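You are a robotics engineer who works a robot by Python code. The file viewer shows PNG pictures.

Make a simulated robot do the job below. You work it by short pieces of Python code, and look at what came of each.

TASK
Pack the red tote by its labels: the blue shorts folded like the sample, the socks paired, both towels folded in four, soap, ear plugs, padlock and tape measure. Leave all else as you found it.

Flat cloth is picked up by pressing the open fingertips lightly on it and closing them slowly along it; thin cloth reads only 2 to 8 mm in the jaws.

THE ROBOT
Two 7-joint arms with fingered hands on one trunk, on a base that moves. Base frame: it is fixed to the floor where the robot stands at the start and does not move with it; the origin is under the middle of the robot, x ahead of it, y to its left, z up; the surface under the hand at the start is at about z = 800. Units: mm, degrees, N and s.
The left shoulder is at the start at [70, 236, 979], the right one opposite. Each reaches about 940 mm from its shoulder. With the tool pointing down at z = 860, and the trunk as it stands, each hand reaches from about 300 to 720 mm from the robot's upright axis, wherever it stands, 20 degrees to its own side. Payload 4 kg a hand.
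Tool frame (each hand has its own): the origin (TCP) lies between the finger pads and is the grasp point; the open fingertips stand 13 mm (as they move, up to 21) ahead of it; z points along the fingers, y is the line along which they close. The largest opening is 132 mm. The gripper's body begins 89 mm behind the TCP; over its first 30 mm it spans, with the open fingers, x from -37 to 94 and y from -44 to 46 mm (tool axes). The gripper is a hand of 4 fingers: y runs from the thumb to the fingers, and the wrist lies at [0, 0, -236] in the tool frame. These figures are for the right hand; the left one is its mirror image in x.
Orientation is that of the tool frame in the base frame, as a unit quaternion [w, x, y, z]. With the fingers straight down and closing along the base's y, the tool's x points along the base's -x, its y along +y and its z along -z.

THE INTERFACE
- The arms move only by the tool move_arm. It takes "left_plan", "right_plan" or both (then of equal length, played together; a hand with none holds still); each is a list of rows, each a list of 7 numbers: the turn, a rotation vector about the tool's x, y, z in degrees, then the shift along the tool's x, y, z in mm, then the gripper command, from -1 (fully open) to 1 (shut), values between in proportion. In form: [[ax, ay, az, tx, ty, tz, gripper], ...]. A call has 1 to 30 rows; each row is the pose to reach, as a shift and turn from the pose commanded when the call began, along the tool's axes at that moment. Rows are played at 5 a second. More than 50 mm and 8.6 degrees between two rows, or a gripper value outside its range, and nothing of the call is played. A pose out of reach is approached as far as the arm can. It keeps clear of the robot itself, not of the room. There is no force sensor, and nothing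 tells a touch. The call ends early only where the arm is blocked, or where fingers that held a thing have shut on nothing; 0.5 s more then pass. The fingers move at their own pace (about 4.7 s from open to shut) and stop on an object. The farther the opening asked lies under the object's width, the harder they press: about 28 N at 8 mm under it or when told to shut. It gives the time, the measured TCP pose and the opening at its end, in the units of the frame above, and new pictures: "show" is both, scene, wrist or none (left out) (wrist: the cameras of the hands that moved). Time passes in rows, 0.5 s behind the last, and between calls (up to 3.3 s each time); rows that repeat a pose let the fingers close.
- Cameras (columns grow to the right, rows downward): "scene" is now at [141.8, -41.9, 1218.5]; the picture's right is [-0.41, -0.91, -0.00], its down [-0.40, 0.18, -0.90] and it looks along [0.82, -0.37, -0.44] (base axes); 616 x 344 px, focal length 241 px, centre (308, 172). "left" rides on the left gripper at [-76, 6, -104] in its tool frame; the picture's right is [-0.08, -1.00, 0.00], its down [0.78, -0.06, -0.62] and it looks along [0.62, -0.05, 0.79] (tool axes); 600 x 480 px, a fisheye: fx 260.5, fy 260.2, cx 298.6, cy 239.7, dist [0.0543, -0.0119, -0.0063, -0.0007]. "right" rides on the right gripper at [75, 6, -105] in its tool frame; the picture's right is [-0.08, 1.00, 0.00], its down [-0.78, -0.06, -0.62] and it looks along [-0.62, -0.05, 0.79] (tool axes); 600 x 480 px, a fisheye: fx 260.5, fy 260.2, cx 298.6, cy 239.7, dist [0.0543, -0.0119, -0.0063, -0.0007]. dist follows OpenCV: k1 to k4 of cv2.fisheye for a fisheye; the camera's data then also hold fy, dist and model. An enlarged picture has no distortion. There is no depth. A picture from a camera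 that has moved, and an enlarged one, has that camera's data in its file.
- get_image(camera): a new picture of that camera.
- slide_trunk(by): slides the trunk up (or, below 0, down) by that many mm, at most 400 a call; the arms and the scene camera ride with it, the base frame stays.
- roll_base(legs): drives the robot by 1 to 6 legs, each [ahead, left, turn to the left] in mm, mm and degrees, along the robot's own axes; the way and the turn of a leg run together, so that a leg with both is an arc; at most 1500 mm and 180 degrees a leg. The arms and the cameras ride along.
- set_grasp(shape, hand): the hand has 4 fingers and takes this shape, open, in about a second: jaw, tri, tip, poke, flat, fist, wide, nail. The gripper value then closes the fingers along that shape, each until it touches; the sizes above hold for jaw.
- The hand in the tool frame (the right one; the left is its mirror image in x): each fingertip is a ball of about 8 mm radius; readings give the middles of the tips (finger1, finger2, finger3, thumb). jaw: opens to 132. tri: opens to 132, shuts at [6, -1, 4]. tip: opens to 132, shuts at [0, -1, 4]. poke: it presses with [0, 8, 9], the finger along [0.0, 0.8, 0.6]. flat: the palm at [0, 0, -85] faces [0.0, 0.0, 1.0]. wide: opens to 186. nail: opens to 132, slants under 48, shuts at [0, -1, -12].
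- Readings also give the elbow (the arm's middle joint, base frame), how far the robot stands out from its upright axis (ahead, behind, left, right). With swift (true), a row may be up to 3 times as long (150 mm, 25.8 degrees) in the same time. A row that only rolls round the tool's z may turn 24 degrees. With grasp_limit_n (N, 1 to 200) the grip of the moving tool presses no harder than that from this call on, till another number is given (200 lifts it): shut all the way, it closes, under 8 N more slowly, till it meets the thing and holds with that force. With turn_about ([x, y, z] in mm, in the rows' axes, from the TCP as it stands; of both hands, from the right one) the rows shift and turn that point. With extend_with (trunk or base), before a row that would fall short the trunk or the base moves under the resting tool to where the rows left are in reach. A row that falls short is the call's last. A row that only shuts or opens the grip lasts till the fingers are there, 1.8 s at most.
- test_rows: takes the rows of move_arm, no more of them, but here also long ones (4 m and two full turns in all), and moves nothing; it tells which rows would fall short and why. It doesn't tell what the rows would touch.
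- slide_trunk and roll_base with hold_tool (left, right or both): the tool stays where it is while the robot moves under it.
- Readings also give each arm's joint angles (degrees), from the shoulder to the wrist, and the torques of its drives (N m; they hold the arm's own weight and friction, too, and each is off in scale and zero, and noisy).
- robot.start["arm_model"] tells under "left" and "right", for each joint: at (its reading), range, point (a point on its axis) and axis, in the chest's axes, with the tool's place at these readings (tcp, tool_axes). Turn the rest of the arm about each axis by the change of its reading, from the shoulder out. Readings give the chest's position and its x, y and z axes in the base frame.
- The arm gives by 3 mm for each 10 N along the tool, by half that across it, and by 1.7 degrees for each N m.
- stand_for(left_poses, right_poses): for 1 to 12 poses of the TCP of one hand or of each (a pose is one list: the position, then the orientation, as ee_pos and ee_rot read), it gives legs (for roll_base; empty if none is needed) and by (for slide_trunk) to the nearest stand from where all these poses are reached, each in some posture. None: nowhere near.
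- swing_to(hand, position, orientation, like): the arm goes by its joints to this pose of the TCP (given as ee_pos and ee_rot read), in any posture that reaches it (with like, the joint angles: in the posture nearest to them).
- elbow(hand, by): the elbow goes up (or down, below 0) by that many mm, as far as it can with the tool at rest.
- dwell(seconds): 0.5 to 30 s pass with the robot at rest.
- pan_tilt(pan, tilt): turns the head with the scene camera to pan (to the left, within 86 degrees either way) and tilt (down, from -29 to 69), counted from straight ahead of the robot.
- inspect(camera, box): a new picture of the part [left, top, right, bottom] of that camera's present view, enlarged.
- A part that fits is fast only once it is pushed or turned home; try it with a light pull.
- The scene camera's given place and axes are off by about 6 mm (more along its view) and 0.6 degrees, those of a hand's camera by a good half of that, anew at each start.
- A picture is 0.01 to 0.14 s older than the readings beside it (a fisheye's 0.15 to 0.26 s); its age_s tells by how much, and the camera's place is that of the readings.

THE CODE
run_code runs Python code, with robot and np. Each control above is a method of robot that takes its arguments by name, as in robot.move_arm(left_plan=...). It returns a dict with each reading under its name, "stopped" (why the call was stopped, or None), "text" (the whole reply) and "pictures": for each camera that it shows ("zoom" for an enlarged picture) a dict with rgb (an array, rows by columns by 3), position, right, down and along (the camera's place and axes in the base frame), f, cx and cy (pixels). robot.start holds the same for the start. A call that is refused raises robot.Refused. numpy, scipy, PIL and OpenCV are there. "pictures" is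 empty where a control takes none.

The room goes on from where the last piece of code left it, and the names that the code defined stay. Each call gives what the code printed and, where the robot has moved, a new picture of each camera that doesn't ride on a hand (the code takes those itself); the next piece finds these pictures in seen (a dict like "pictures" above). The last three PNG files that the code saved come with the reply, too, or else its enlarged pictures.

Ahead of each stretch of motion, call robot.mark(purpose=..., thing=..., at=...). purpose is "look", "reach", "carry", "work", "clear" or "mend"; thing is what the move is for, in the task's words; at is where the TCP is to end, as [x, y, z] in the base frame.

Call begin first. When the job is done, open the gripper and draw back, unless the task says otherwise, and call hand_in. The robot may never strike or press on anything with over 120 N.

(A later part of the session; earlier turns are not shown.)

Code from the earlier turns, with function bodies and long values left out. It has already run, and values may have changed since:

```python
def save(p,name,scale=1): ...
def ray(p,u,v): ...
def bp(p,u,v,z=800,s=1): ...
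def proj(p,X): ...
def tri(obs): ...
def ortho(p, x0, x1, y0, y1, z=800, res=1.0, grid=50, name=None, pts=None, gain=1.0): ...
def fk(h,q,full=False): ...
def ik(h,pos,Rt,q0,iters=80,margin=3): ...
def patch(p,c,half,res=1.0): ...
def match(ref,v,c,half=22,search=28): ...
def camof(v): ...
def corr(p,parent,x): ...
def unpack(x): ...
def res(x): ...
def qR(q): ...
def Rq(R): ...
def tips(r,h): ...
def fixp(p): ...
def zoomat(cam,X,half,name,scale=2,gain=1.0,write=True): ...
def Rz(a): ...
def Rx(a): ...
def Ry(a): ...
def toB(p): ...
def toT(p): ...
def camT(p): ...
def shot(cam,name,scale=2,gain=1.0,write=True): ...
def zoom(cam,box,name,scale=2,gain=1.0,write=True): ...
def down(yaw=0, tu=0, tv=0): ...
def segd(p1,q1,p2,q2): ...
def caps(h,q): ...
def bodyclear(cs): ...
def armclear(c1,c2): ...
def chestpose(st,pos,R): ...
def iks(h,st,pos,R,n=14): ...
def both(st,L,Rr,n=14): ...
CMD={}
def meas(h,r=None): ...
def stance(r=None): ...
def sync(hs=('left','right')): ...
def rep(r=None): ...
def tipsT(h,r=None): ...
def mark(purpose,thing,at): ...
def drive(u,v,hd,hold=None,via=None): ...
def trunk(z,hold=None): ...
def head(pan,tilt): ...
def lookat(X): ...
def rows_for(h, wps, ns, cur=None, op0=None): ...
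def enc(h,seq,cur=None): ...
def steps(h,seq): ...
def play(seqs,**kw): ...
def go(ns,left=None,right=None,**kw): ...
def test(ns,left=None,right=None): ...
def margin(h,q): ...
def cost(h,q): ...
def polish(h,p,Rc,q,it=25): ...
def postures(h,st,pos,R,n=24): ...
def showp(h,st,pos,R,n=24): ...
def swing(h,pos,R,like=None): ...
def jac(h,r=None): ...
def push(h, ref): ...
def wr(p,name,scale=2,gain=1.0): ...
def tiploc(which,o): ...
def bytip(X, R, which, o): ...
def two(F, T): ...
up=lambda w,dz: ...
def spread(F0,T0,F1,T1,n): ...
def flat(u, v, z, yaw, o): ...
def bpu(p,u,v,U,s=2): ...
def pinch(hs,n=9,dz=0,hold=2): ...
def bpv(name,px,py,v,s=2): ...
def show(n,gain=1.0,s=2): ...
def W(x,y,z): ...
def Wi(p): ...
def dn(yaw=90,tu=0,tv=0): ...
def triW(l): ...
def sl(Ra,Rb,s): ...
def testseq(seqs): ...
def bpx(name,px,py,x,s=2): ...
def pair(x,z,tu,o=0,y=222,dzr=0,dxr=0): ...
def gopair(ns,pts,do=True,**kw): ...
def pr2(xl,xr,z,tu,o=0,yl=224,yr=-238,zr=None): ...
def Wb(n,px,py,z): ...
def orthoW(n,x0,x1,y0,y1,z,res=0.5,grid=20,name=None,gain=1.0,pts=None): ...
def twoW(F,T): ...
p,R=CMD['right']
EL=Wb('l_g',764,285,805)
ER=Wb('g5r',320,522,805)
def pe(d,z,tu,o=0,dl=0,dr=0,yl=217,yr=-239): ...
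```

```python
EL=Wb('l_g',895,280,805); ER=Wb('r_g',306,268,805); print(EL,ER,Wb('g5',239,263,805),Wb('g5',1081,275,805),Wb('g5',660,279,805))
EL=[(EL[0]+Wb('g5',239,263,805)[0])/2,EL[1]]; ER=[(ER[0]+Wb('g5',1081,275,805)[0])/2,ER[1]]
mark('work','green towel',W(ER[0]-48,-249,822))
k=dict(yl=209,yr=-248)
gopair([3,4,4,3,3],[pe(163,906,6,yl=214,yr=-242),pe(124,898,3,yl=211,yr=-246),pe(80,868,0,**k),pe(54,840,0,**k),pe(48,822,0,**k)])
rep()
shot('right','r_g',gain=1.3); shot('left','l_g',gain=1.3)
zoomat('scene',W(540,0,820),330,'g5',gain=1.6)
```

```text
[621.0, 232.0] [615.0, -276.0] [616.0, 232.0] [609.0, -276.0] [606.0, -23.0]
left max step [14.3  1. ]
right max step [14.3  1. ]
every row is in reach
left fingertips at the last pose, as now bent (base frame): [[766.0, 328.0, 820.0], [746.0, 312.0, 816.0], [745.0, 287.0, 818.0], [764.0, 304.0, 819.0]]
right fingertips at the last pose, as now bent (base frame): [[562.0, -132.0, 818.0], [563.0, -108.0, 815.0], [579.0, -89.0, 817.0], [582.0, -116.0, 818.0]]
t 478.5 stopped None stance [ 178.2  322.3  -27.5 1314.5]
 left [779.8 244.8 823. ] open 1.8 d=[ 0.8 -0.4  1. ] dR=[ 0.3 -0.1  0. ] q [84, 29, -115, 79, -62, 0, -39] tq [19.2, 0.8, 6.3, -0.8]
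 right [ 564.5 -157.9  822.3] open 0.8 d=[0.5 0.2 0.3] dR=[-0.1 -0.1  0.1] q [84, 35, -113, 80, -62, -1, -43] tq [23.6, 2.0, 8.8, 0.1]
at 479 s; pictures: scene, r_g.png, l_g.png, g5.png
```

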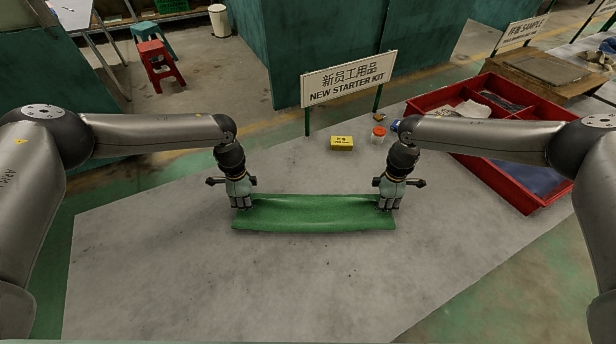

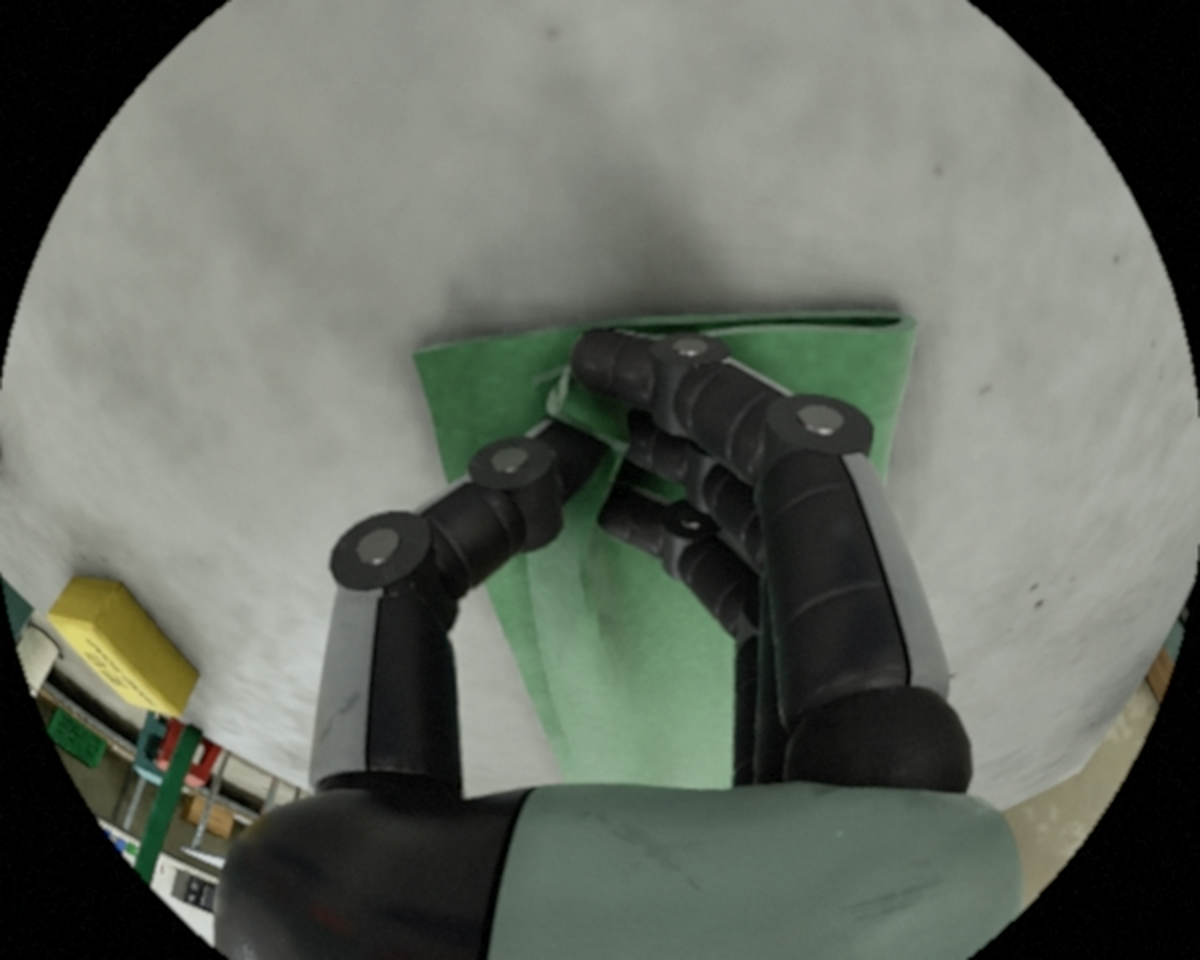

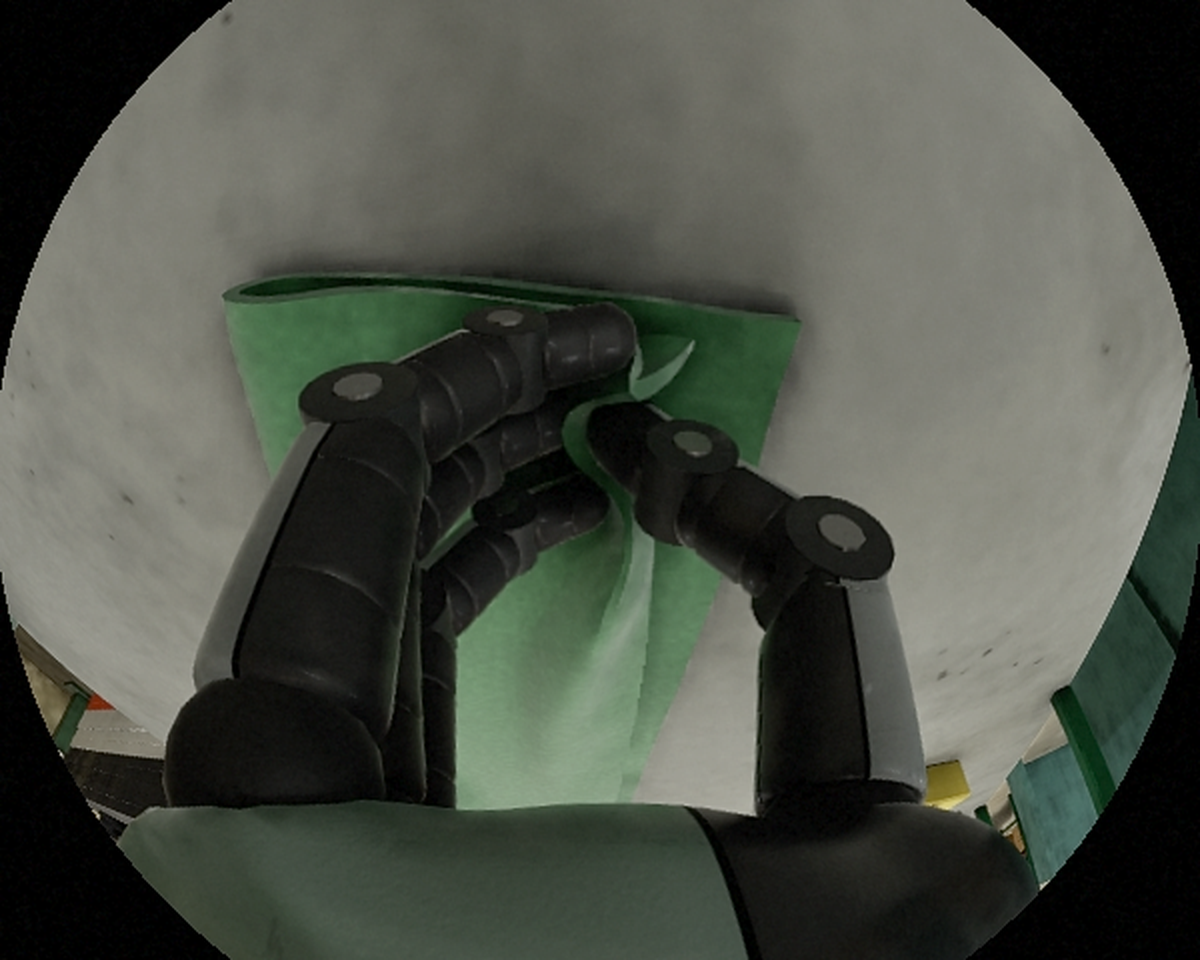

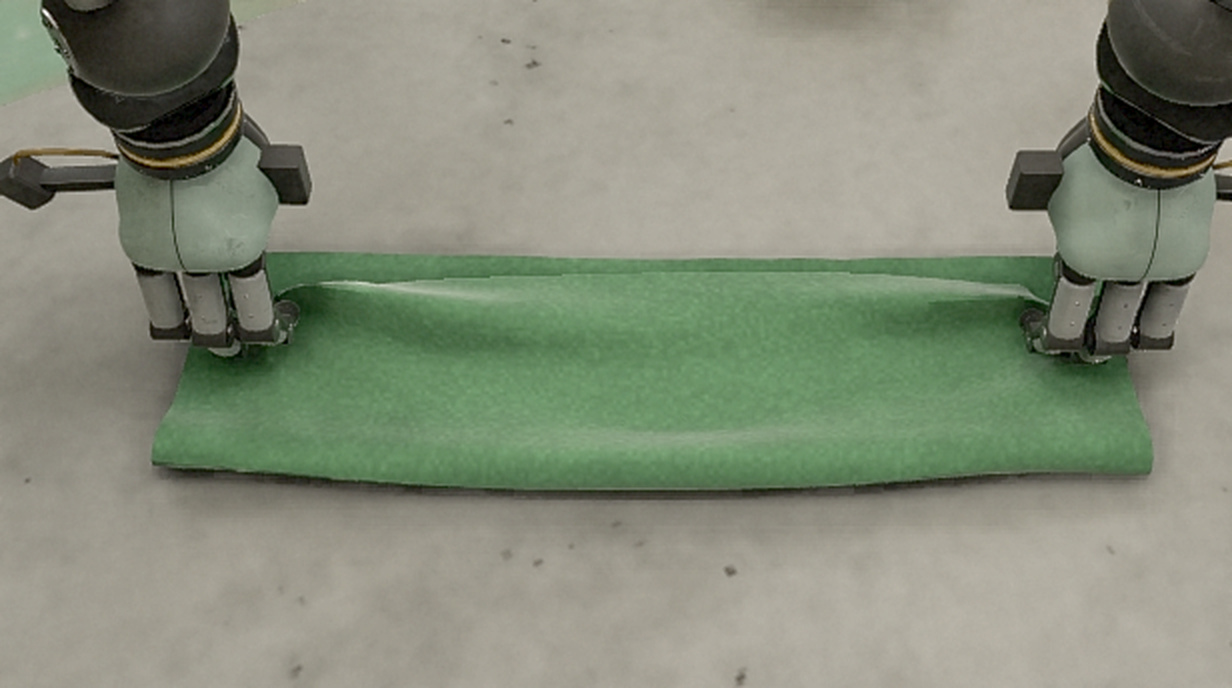

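```python
seqs={}
for h,zc in (('left',809.5),('right',807)):
    tp=tipsT(h); f=Wi(tp[1]); t=Wi(tp[3]); print(h,f.round(),t.round())
    yv=(f[1]+t[1])/2
    F=W(f[0],yv,zc); T0=W(f[0]+24,yv,zc+0.5); T1=W(f[0]+56,yv,zc-0.5)
    s=spread(F,T0,F,T1,8); e=s[-1]; sg=1 if h=='left' else -1
    s+=rows_for(h,[(e[0]+[0,0,18],e[1],e[2]+4),(e[0]+W(-10,sg*30,0)-W(0,0,0)+[0,0,80],dn(90,0,0),56)],[2,4],cur=e[:2],op0=e[2])
    seqs[h]=s
if testseq(seqs):
    mark('clear','green towel',seqs['right'][-1][0])
    play(seqs)
    rep()
    shot('right','r_g',gain=1.3); shot('left','l_g',gain=1.3)
    zoomat('scene',W(540,-20,810),330,'g5',gain=1.6,write=False)
    orthoW('g5',430,680,-310,270,807,res=0.45,grid=25,name='o_g',gain=1.5)
```

```text
left [556. 210. 817.] [575. 209. 822.]
right [ 552. -248.  816.] [ 572. -248.  819.]
['every row is in reach', 'left fingertips at the last pose, as now bent (base frame): [[781.0, 355.0, 899.0], [762.0, 338.0, 895.0], [762.0, 313.0, 898.0], [780.0, 330.0, 900.0]]']
t 482.0 stopped None stance [ 178.2  322.3  -27.5 1316.2]
 left [798.8 270.3 901.2] open 55.6 d=[ 1.4  0.2 -0.3] dR=[0.3 0.2 0.2] q [93, 35, -114, 86, -68, 4, -39] tq [20.6, -0.6, 8.1, -1.1]
 right [ 555.5 -186.9  897.7] open 55.0 d=[ 0.3  0.1 -1.3] dR=[ 0.   0.2 -0. ] q [91, 40, -111, 86, -70, 2, -45] tq [24.7, 0.8, 10.5, -1.3]
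at 482 s; pictures: scene, r_g.png, l_g.png, o_g.png
```

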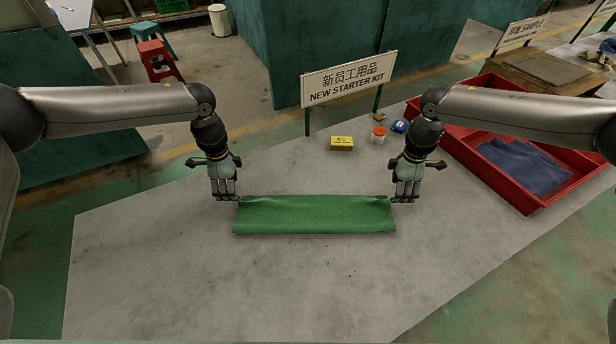

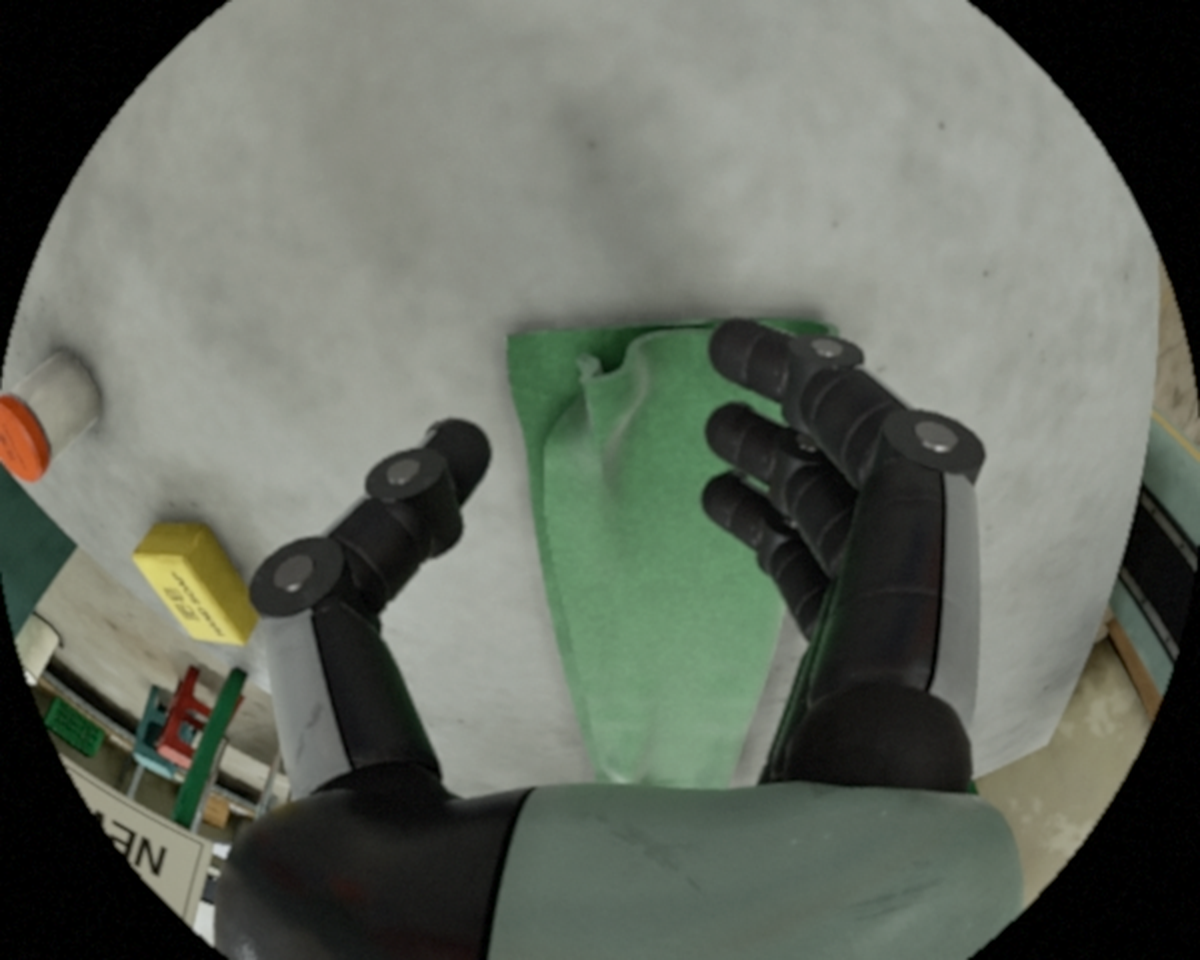

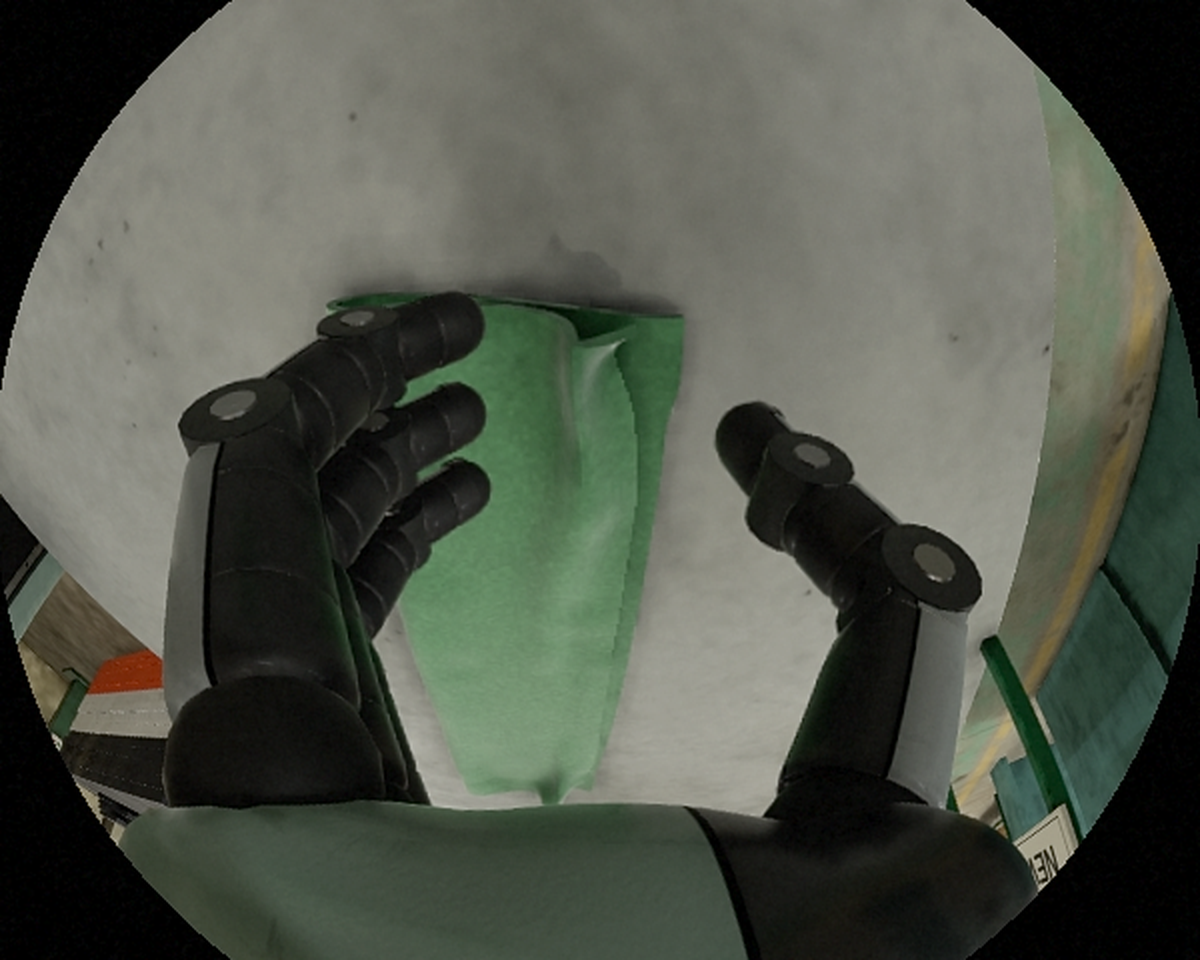

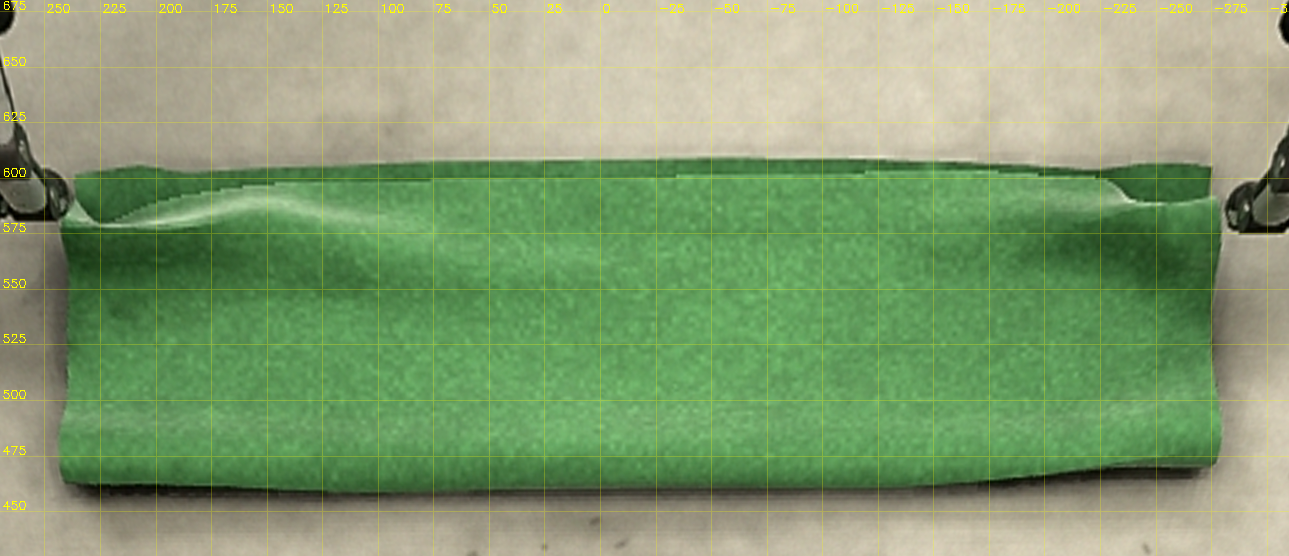

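```python
import inspect as _ins
rep()
shot('scene','g0')
orthoW('g0',380,700,-330,300,809,res=0.7,grid=50,name='g0o')
```

```text
t 482.0 stopped None stance [ 178.2  322.3  -27.5 1316.2]
 left [798.8 270.3 901.2] open 55.6 d=[ 1.4  0.2 -0.3] dR=[0.3 0.2 0.2] q [93, 35, -114, 86, -68, 4, -39] tq [20.6, -0.6, 8.1, -1.1]
 right [ 555.5 -186.9  897.7] open 55.0 d=[ 0.3  0.1 -1.3] dR=[ 0.   0.2 -0. ] q [91, 40, -111, 86, -70, 2, -45] tq [24.7, 0.8, 10.5, -1.3]
at 482 s; pictures: g0.png, g0o.png
```

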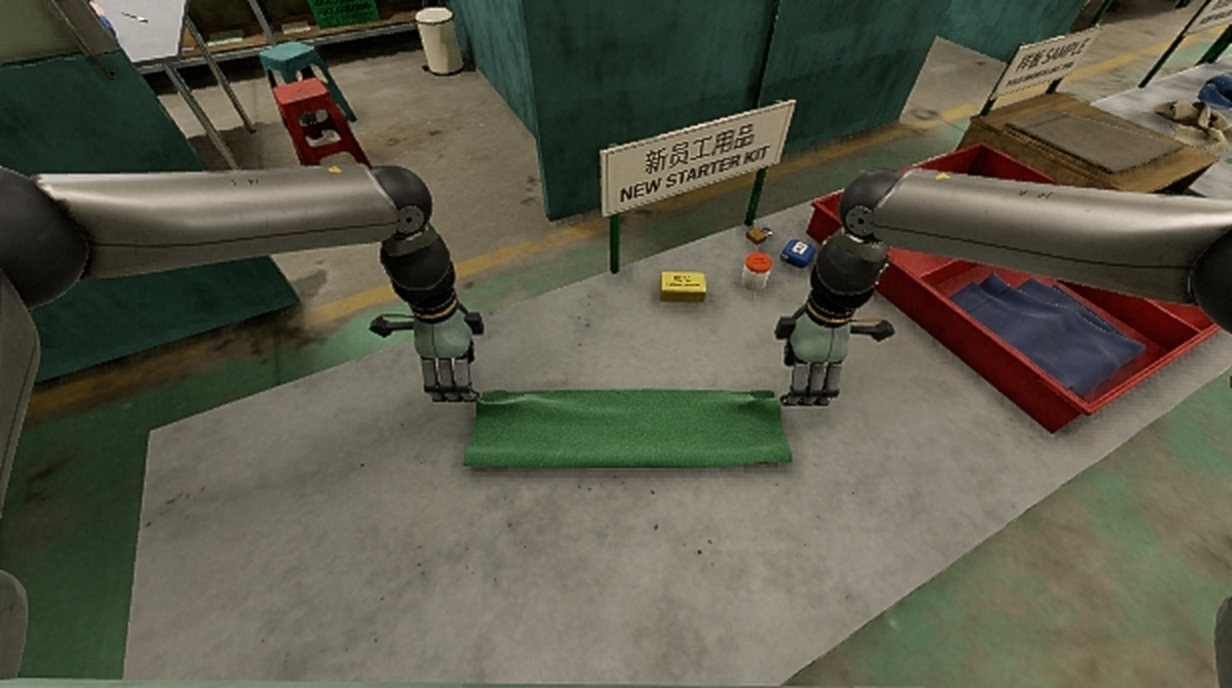

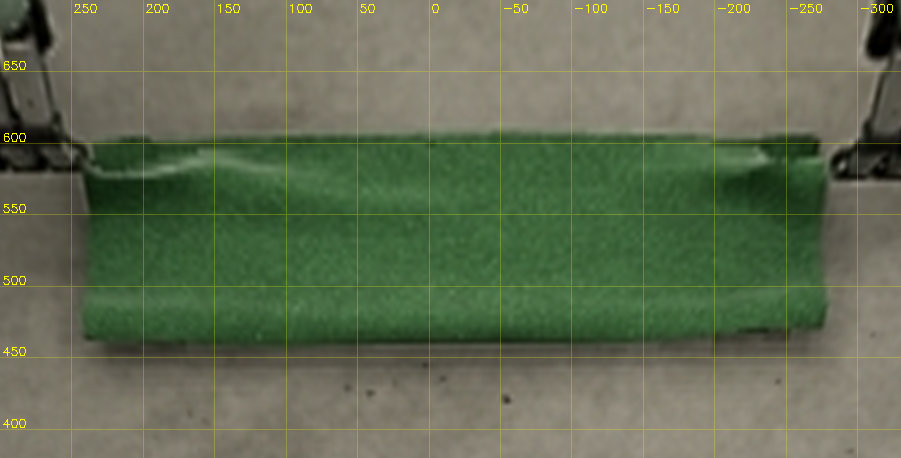

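```python
rep()
shot('left','gl0',gain=1.3); shot('right','gr0',gain=1.3)
import dis
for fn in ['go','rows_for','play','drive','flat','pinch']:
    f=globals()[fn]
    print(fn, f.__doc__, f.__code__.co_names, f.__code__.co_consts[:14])
```

```text
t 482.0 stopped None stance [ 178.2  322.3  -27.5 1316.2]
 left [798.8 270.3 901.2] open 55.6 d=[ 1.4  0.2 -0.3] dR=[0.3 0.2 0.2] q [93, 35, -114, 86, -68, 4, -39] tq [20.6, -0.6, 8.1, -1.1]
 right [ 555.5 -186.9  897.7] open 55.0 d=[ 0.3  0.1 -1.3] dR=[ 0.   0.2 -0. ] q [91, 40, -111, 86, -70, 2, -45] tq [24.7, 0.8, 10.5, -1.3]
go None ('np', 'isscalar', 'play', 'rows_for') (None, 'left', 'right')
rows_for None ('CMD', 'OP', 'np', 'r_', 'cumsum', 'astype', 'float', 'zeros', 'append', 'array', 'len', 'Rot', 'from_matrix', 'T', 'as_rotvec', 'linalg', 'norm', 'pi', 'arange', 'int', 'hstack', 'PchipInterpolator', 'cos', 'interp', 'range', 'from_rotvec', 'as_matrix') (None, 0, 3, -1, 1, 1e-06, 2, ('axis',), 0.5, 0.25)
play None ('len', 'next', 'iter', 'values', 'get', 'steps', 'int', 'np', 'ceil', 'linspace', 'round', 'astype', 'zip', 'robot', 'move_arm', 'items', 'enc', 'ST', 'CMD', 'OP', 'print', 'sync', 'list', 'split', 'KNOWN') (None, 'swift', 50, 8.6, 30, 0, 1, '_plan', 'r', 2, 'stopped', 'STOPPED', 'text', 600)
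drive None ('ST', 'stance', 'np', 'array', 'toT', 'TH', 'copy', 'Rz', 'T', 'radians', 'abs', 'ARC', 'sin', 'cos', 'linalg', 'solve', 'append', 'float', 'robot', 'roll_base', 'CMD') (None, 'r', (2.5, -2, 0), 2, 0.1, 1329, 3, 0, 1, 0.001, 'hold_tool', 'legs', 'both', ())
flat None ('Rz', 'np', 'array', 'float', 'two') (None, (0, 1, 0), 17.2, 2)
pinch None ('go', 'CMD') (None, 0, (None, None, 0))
at 482 s; pictures: gl0.png, gr0.png
```

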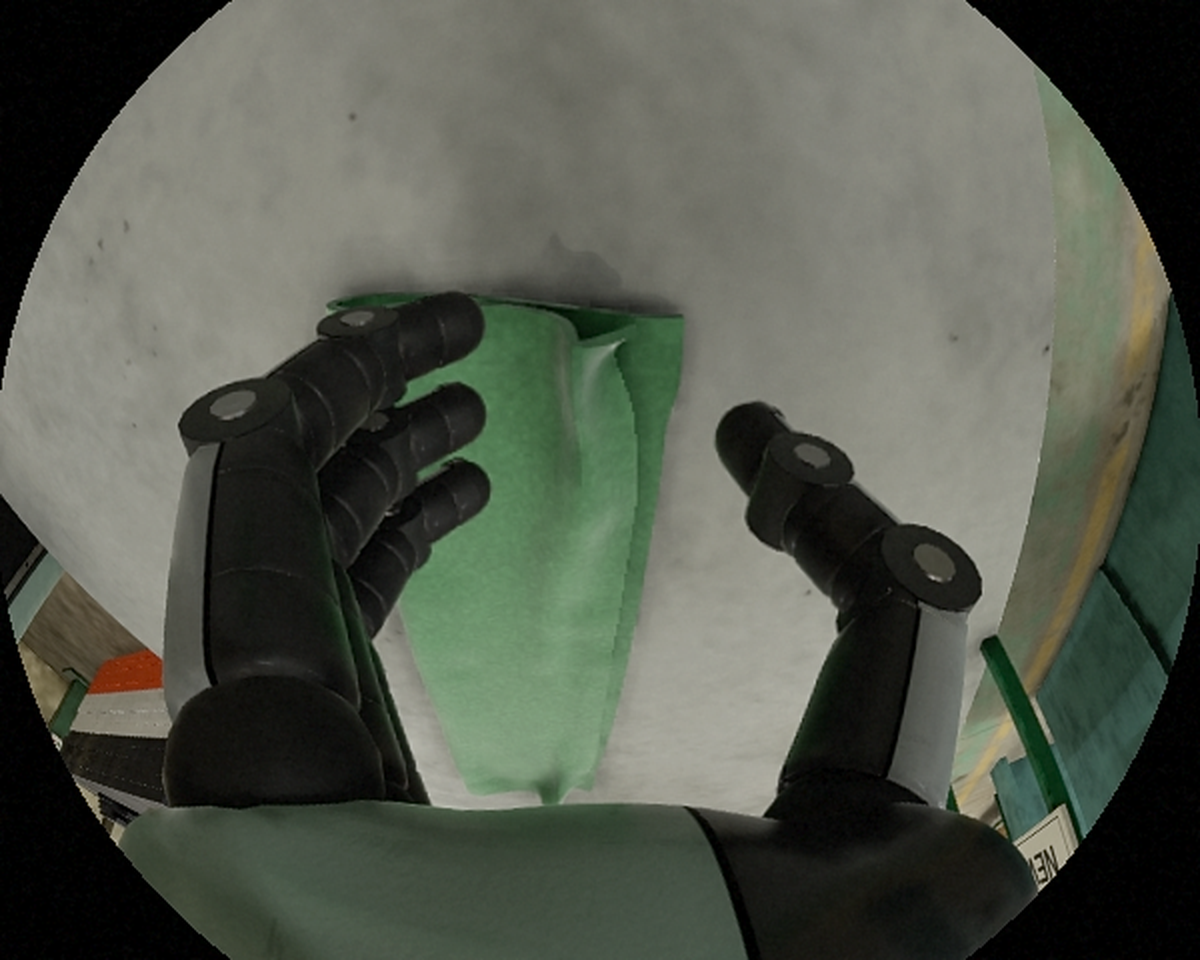

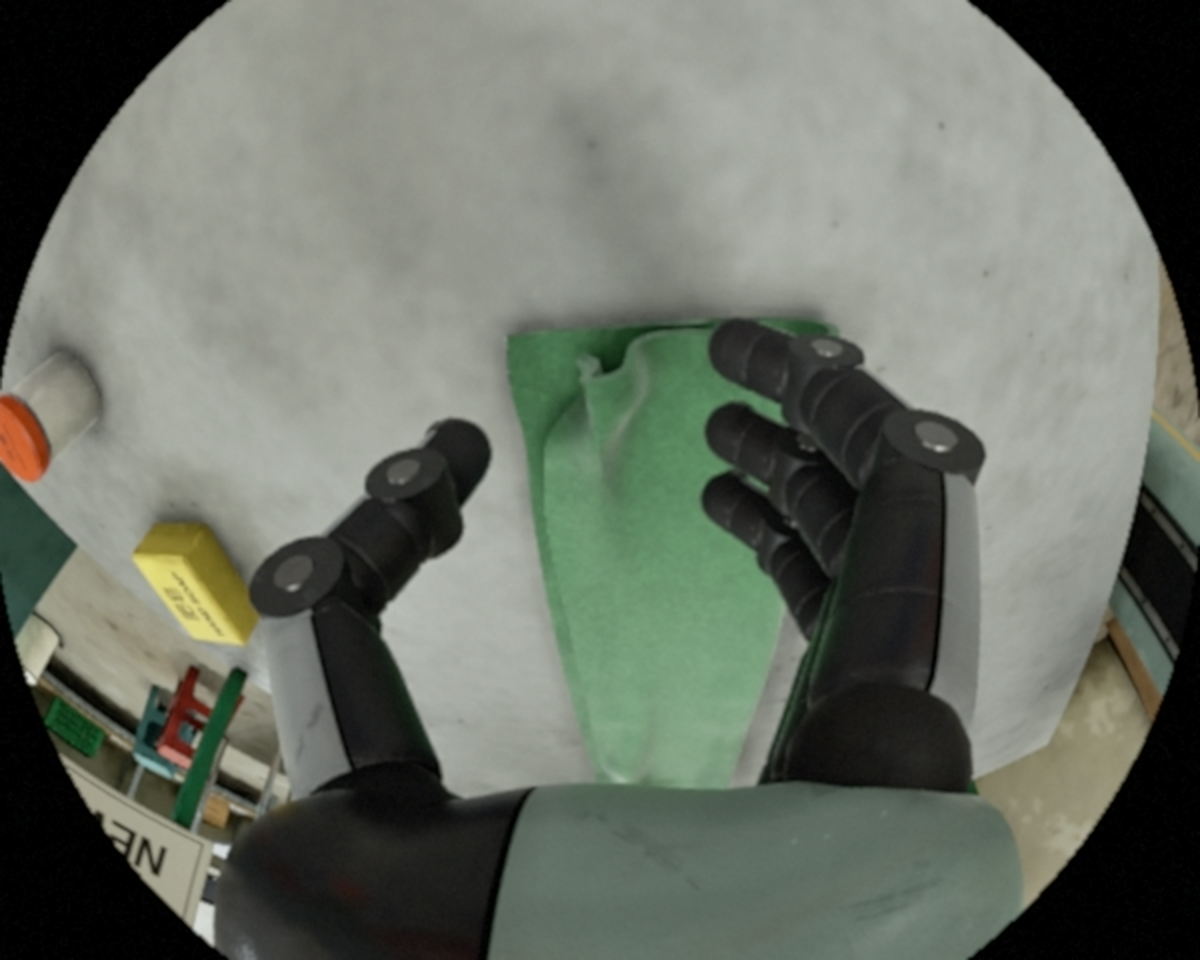

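```python
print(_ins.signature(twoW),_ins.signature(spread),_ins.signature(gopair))
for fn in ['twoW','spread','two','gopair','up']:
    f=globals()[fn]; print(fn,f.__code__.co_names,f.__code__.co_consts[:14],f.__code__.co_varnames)
w=two(W(514,222,807),W(545,222,807.7)); print(Wi(w[0]),np.round(w[1],2),w[2])
w=two(W(514,222,807),W(603,222,807.7)); print(Wi(w[0]),np.round(w[1],2),w[2])
print(np.round(dn(90),2))
orthoW('gl0',480,640,120,280,810,res=0.25,grid=20,name='gl0o',gain=1.3)
orthoW('gr0',480,640,-310,-150,808,res=0.25,grid=20,name='gr0o',gain=1.3)
```

```text
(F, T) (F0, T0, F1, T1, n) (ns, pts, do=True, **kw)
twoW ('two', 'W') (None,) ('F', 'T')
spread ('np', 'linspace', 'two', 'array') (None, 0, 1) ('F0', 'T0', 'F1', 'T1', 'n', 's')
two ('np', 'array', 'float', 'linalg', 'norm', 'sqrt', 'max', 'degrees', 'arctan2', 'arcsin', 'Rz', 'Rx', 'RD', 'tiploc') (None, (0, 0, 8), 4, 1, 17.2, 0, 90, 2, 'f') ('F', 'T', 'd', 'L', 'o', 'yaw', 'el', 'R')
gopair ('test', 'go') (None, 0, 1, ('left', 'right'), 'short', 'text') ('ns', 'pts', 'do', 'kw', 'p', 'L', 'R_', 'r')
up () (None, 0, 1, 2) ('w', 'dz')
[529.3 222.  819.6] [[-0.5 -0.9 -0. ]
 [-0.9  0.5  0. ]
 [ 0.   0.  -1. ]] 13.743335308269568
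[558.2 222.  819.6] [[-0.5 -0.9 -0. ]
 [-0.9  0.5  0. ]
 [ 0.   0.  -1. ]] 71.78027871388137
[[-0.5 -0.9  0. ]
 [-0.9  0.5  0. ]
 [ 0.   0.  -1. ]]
at 482 s; pictures: gl0o.png, gr0o.png
```

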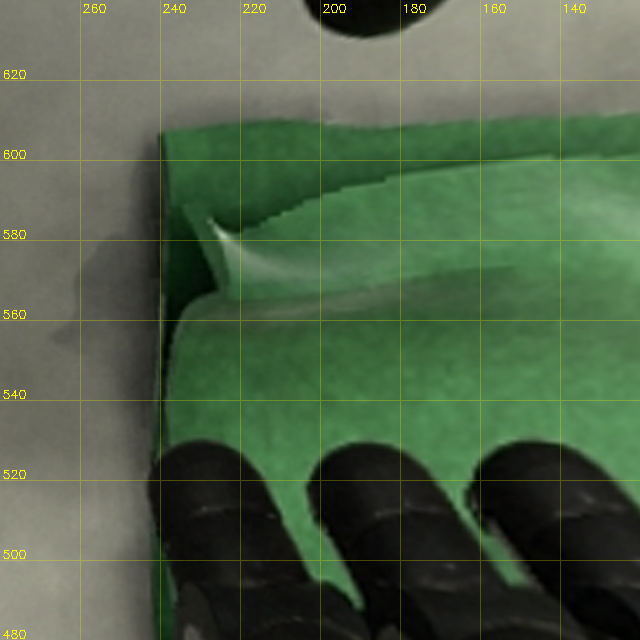

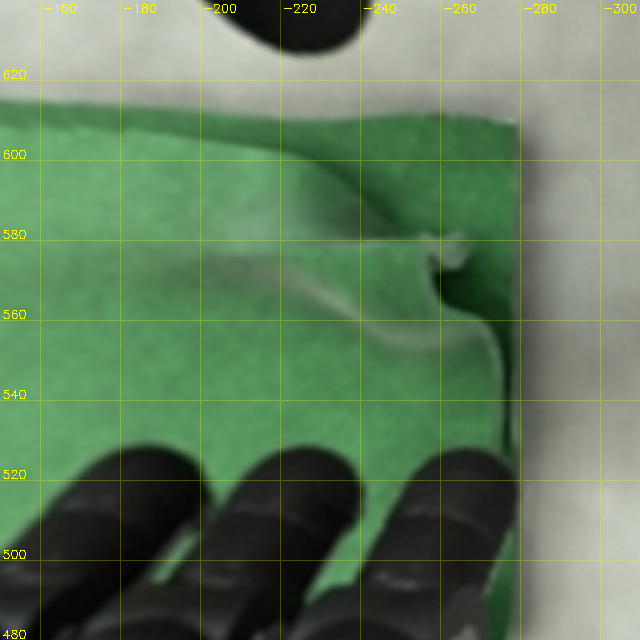

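```python
wR=flat(*W(535,-18,0)[:2],835,-27.5+0,58)
print(Wi(wR[0]),np.round(wR[1],2),np.round(dn(0),2))
L=[(W(520,265,960),dn(90),56),(W(450,280,1010),dn(90),56)]
Rr=[(W(548,-130,900),dn(40),58),(W(535,-18,852),dn(0),58)]
r=test([6,6],left=L,right=Rr); print(r['text'][:400])
if 'short' not in r['text']:
    mark('reach','green towel, middle of the folded strip',W(535,-18,816))
    go([6,6],left=L,right=Rr)
    rep()
    shot('right','gr1',gain=1.2); shot('scene','g1')
    orthoW('gr1',400,680,-300,270,808,res=0.6,grid=50,name='gr1o',gain=1.2,pts=None)
```

```text
[535.  -17.7 847.2] [[-0.9  0.5  0. ]
 [ 0.5  0.9  0. ]
 [ 0.   0.  -1. ]] [[-0.9  0.5  0. ]
 [ 0.5  0.9  0. ]
 [ 0.   0.  -1. ]]
left max step [15.1  0. ]
right max step [27.5  9. ]
every row is in reach
left fingertips at the last pose, as now bent (base frame): [[654.0, 452.0, 1005.0], [644.0, 431.0, 1005.0], [636.0, 410.0, 1005.0], [711.0, 403.0, 1007.0]]
right fingertips at the last pose, as now bent (base frame): [[631.0, 152.0, 845.0], [652.0, 143.0, 845.0], [673.0, 134.0, 845.0], [624.0, 76.0, 847.0]]
every row is in reach
left fingertips at the last pose, as now bent (base frame): [[654.0, 452.0, 1005.0], [644.0, 431.0, 1005.0], [636.0, 410.0, 1005.0], [711.0, 403.0, 1007.0]]
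right fingertips at the last pose, as now bent (base frame): [[631.0, 152.0, 845.0], [652.0, 143.0, 845.0], [673.0, 134.0, 845.0], [624.0, 76.0, 847.0]]
Traceback (most recent call last):
  File "code160", line 9, in <module>
    go([6,6],left=L,right=Rr)
    ~~^^^^^^^^^^^^^^^^^^^^^^^
  File "code20", line 47, in go
    return play({h:rows_for(h,w,ns) for h,w in (('left',left),('right',right)) if w is not None},**kw)
  File "code20", line 34, in play
    a,b=steps(h,seqs[h]); assert a<=50 and b<=8.6,(h,a,b)
                                 ^^^^^^^^^^^^^^^^
AssertionError: ('right', np.float64(27.479512720063088), np.float64(9.040637860082303))
at 482 s; pictures: scene
```

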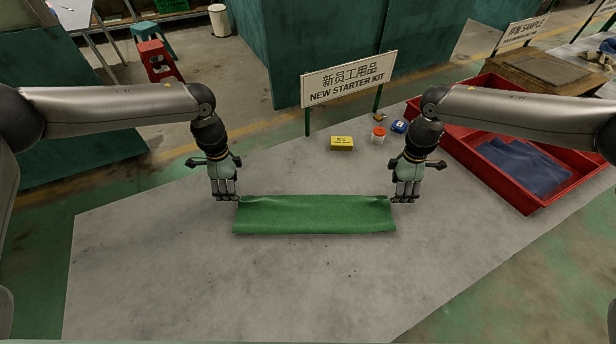

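```python
mark('reach','green towel, middle of the folded strip',W(535,-18,816))
go([8,7],left=L,right=Rr)
rep()
shot('right','gr1',gain=1.2); shot('scene','g1',write=False)
orthoW('gr1',400,680,-300,270,808,res=0.6,grid=50,name='gr1o',gain=1.2,pts=None)
print(tipsT('right'))
```

```text
t 486.2 stopped None stance [ 178.2  322.3  -27.5 1314.3]
 left [ 708.   362.9 1009.8] open 55.8 d=[ 1.3 -0.  -0.2] dR=[0.3 0.2 0.2] q [114, 54, -118, 121, -76, 7, -25] tq [14.6, -3.7, 8.0, -1.4]
 right [644.9  60.9 850.1] open 56.4 d=[ 0.4  1.6 -1.9] dR=[-0.2  0.1  0.3] q [81, 9, -104, 76, -73, -5, 67] tq [26.4, 0.8, 10.9, -0.1]
[[641.7 103.8 844.7]
 [661.8  93.1 844.5]
 [682.7  82.9 844.9]
 [627.6  27.4 846.7]]
at 486 s; pictures: scene, gr1.png, gr1o.png
```

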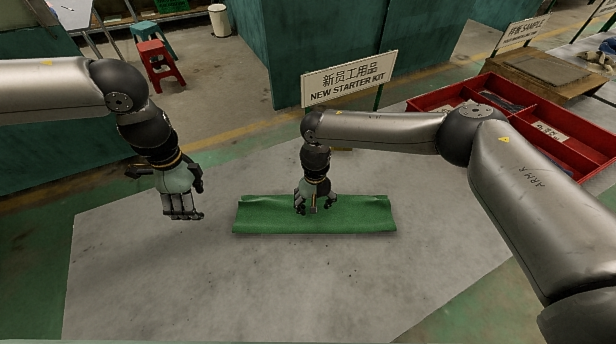

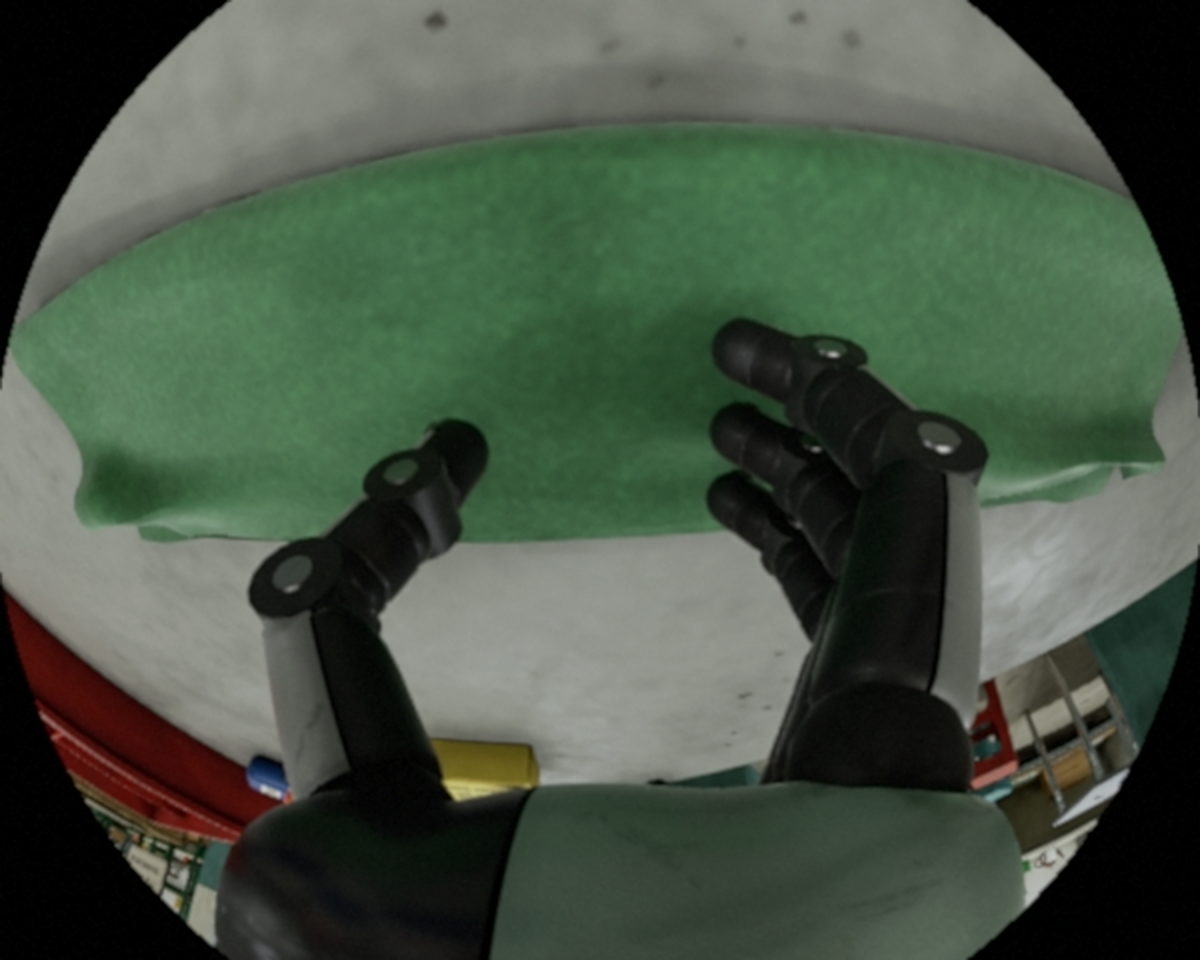

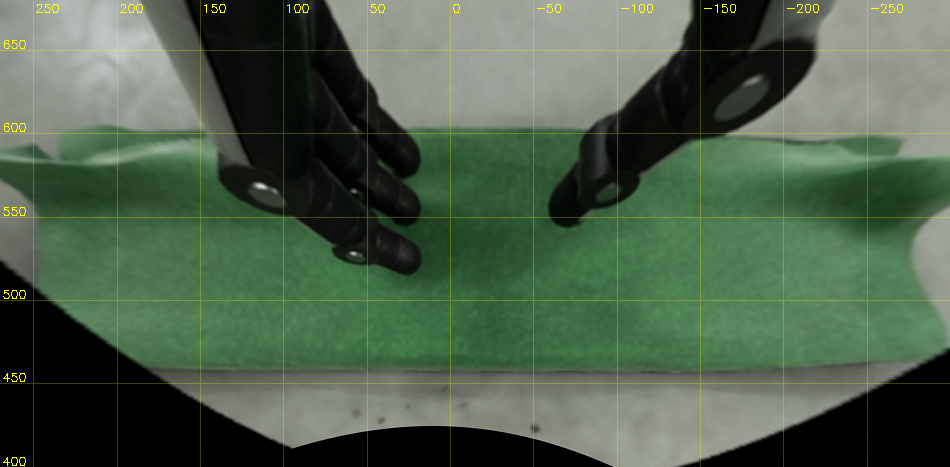

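```python
c=W(531,-19,0)[:2]
def fl(z,o): return flat(c[0],c[1],z,-27.5,o)
mark('work','green towel, pinch the middle crease (second fold)',W(531,-19,816))
wps=[fl(814,58),fl(803.5,58),fl(803.5,40),fl(803.5,24),fl(804.5,12),fl(805.5,0)]
go([3,3,5,4,3,3],right=wps,grasp_limit_n=15)
rep()
shot('right','gr2',gain=1.3)
```

```text
t 491.1 stopped None stance [ 178.2  322.3  -27.5 1315.3]
 left [ 707.9  363.  1010. ] open 55.8 d=[ 1.2  0.1 -0. ] dR=[0.3 0.2 0.2] q [113, 54, -118, 121, -76, 7, -25] tq [14.8, -3.0, 7.8, -1.4]
 right [641.6  61.4 818.1] open 15.2 d=[1.2 1.2 0.4] dR=[-0.2 -0.1  0.1] q [77, 14, -105, 78, -64, -6, 63] tq [22.9, 1.2, 8.8, 0.1]
at 491 s; pictures: scene, gr2.png
```

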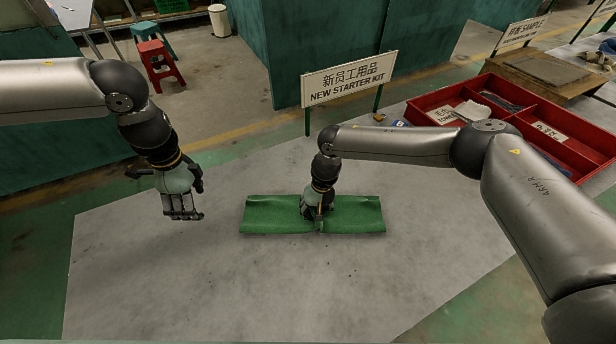

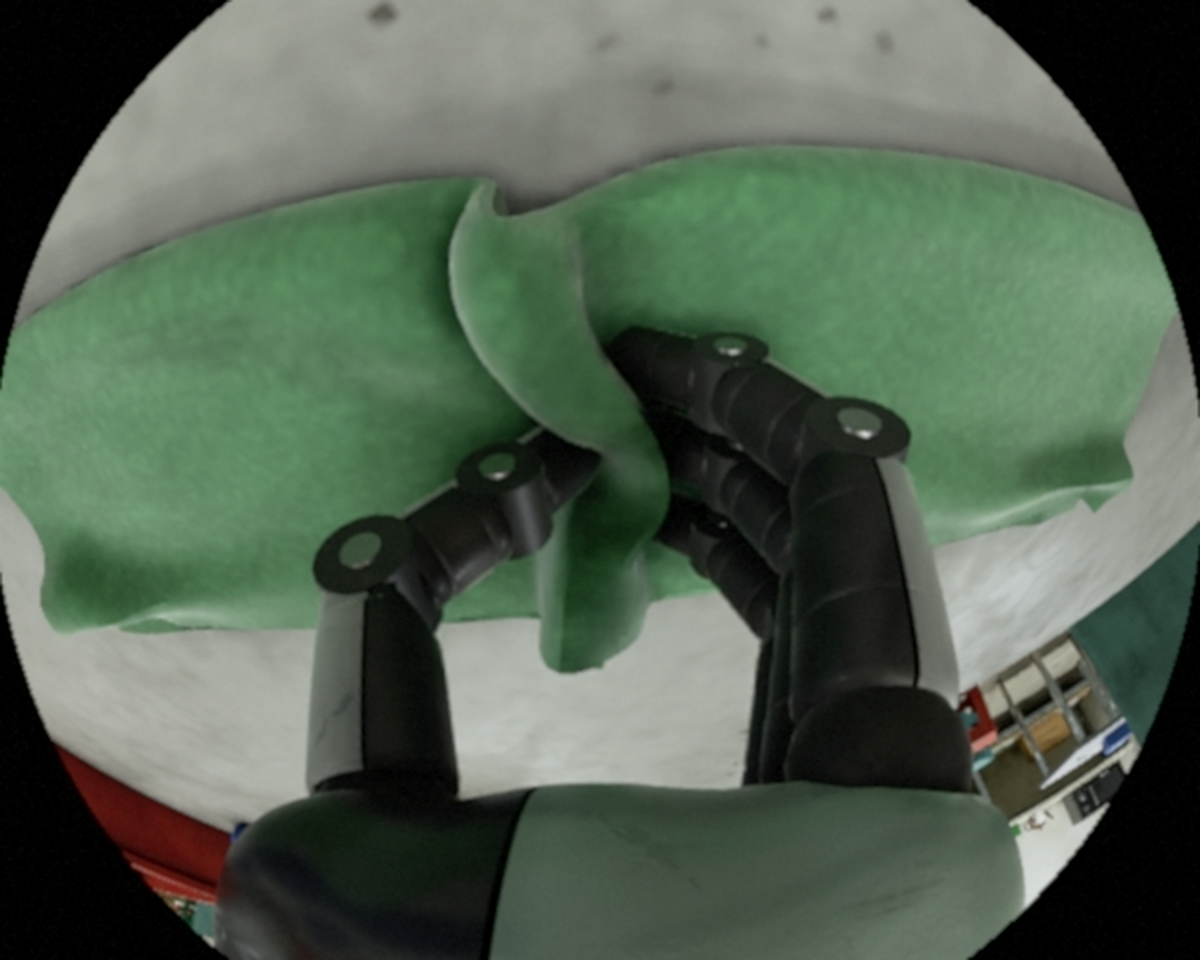

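```python
p0=CMD['right'][0].copy(); R0=CMD['right'][1]
wps=[(p0+[0,0,25],R0,0),(p0+[0,0,150],R0,0),(W(525,-30,1085),dn(0),0)]
r=test([4,6,7],right=wps); print(r['text'][:200])
if 'short' not in r['text']:
    mark('work','green towel, lift by the crease so that it folds in four',W(525,-30,1085))
    go([4,6,7],right=wps)
    rep()
    shot('scene','g3'); zoomat('scene',W(525,-30,950),200,'g3z',gain=1.3); shot('left','gl3',gain=1.3)
```

```text
right max step [24.7  1.4]
every row is in reach
right fingertips at the last pose, as now bent (base frame): [[608.0, 123.0, 1080.0], [631.0, 119.0, 1078.0], [651.0, 107.0, 1080.0], [621.0, 96.0, 1083.0]]
every row is in reach
right fingertips at the last pose, as now bent (base frame): [[608.0, 123.0, 1080.0], [631.0, 119.0, 1078.0], [651.0, 107.0, 1080.0], [621.0, 96.0, 1083.0]]
t 495.5 stopped None stance [ 178.2  322.3  -27.5 1315.1]
 left [ 708.   363.1 1009.9] open 55.8 d=[ 1.3  0.2 -0.1] dR=[0.3 0.2 0.2] q [113, 54, -118, 121, -76, 7, -25] tq [14.9, -3.0, 8.1, -1.1]
 right [ 631.    54.8 1083.3] open 9.0 d=[ 1.   1.5 -1.7] dR=[-0.3  0.1  0. ] q [117, 12, -113, 95, -71, 25, 82] tq [24.3, 3.0, 10.3, -3.4]
at 496 s; pictures: scene, g3.png, g3z.png, gl3.png
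```

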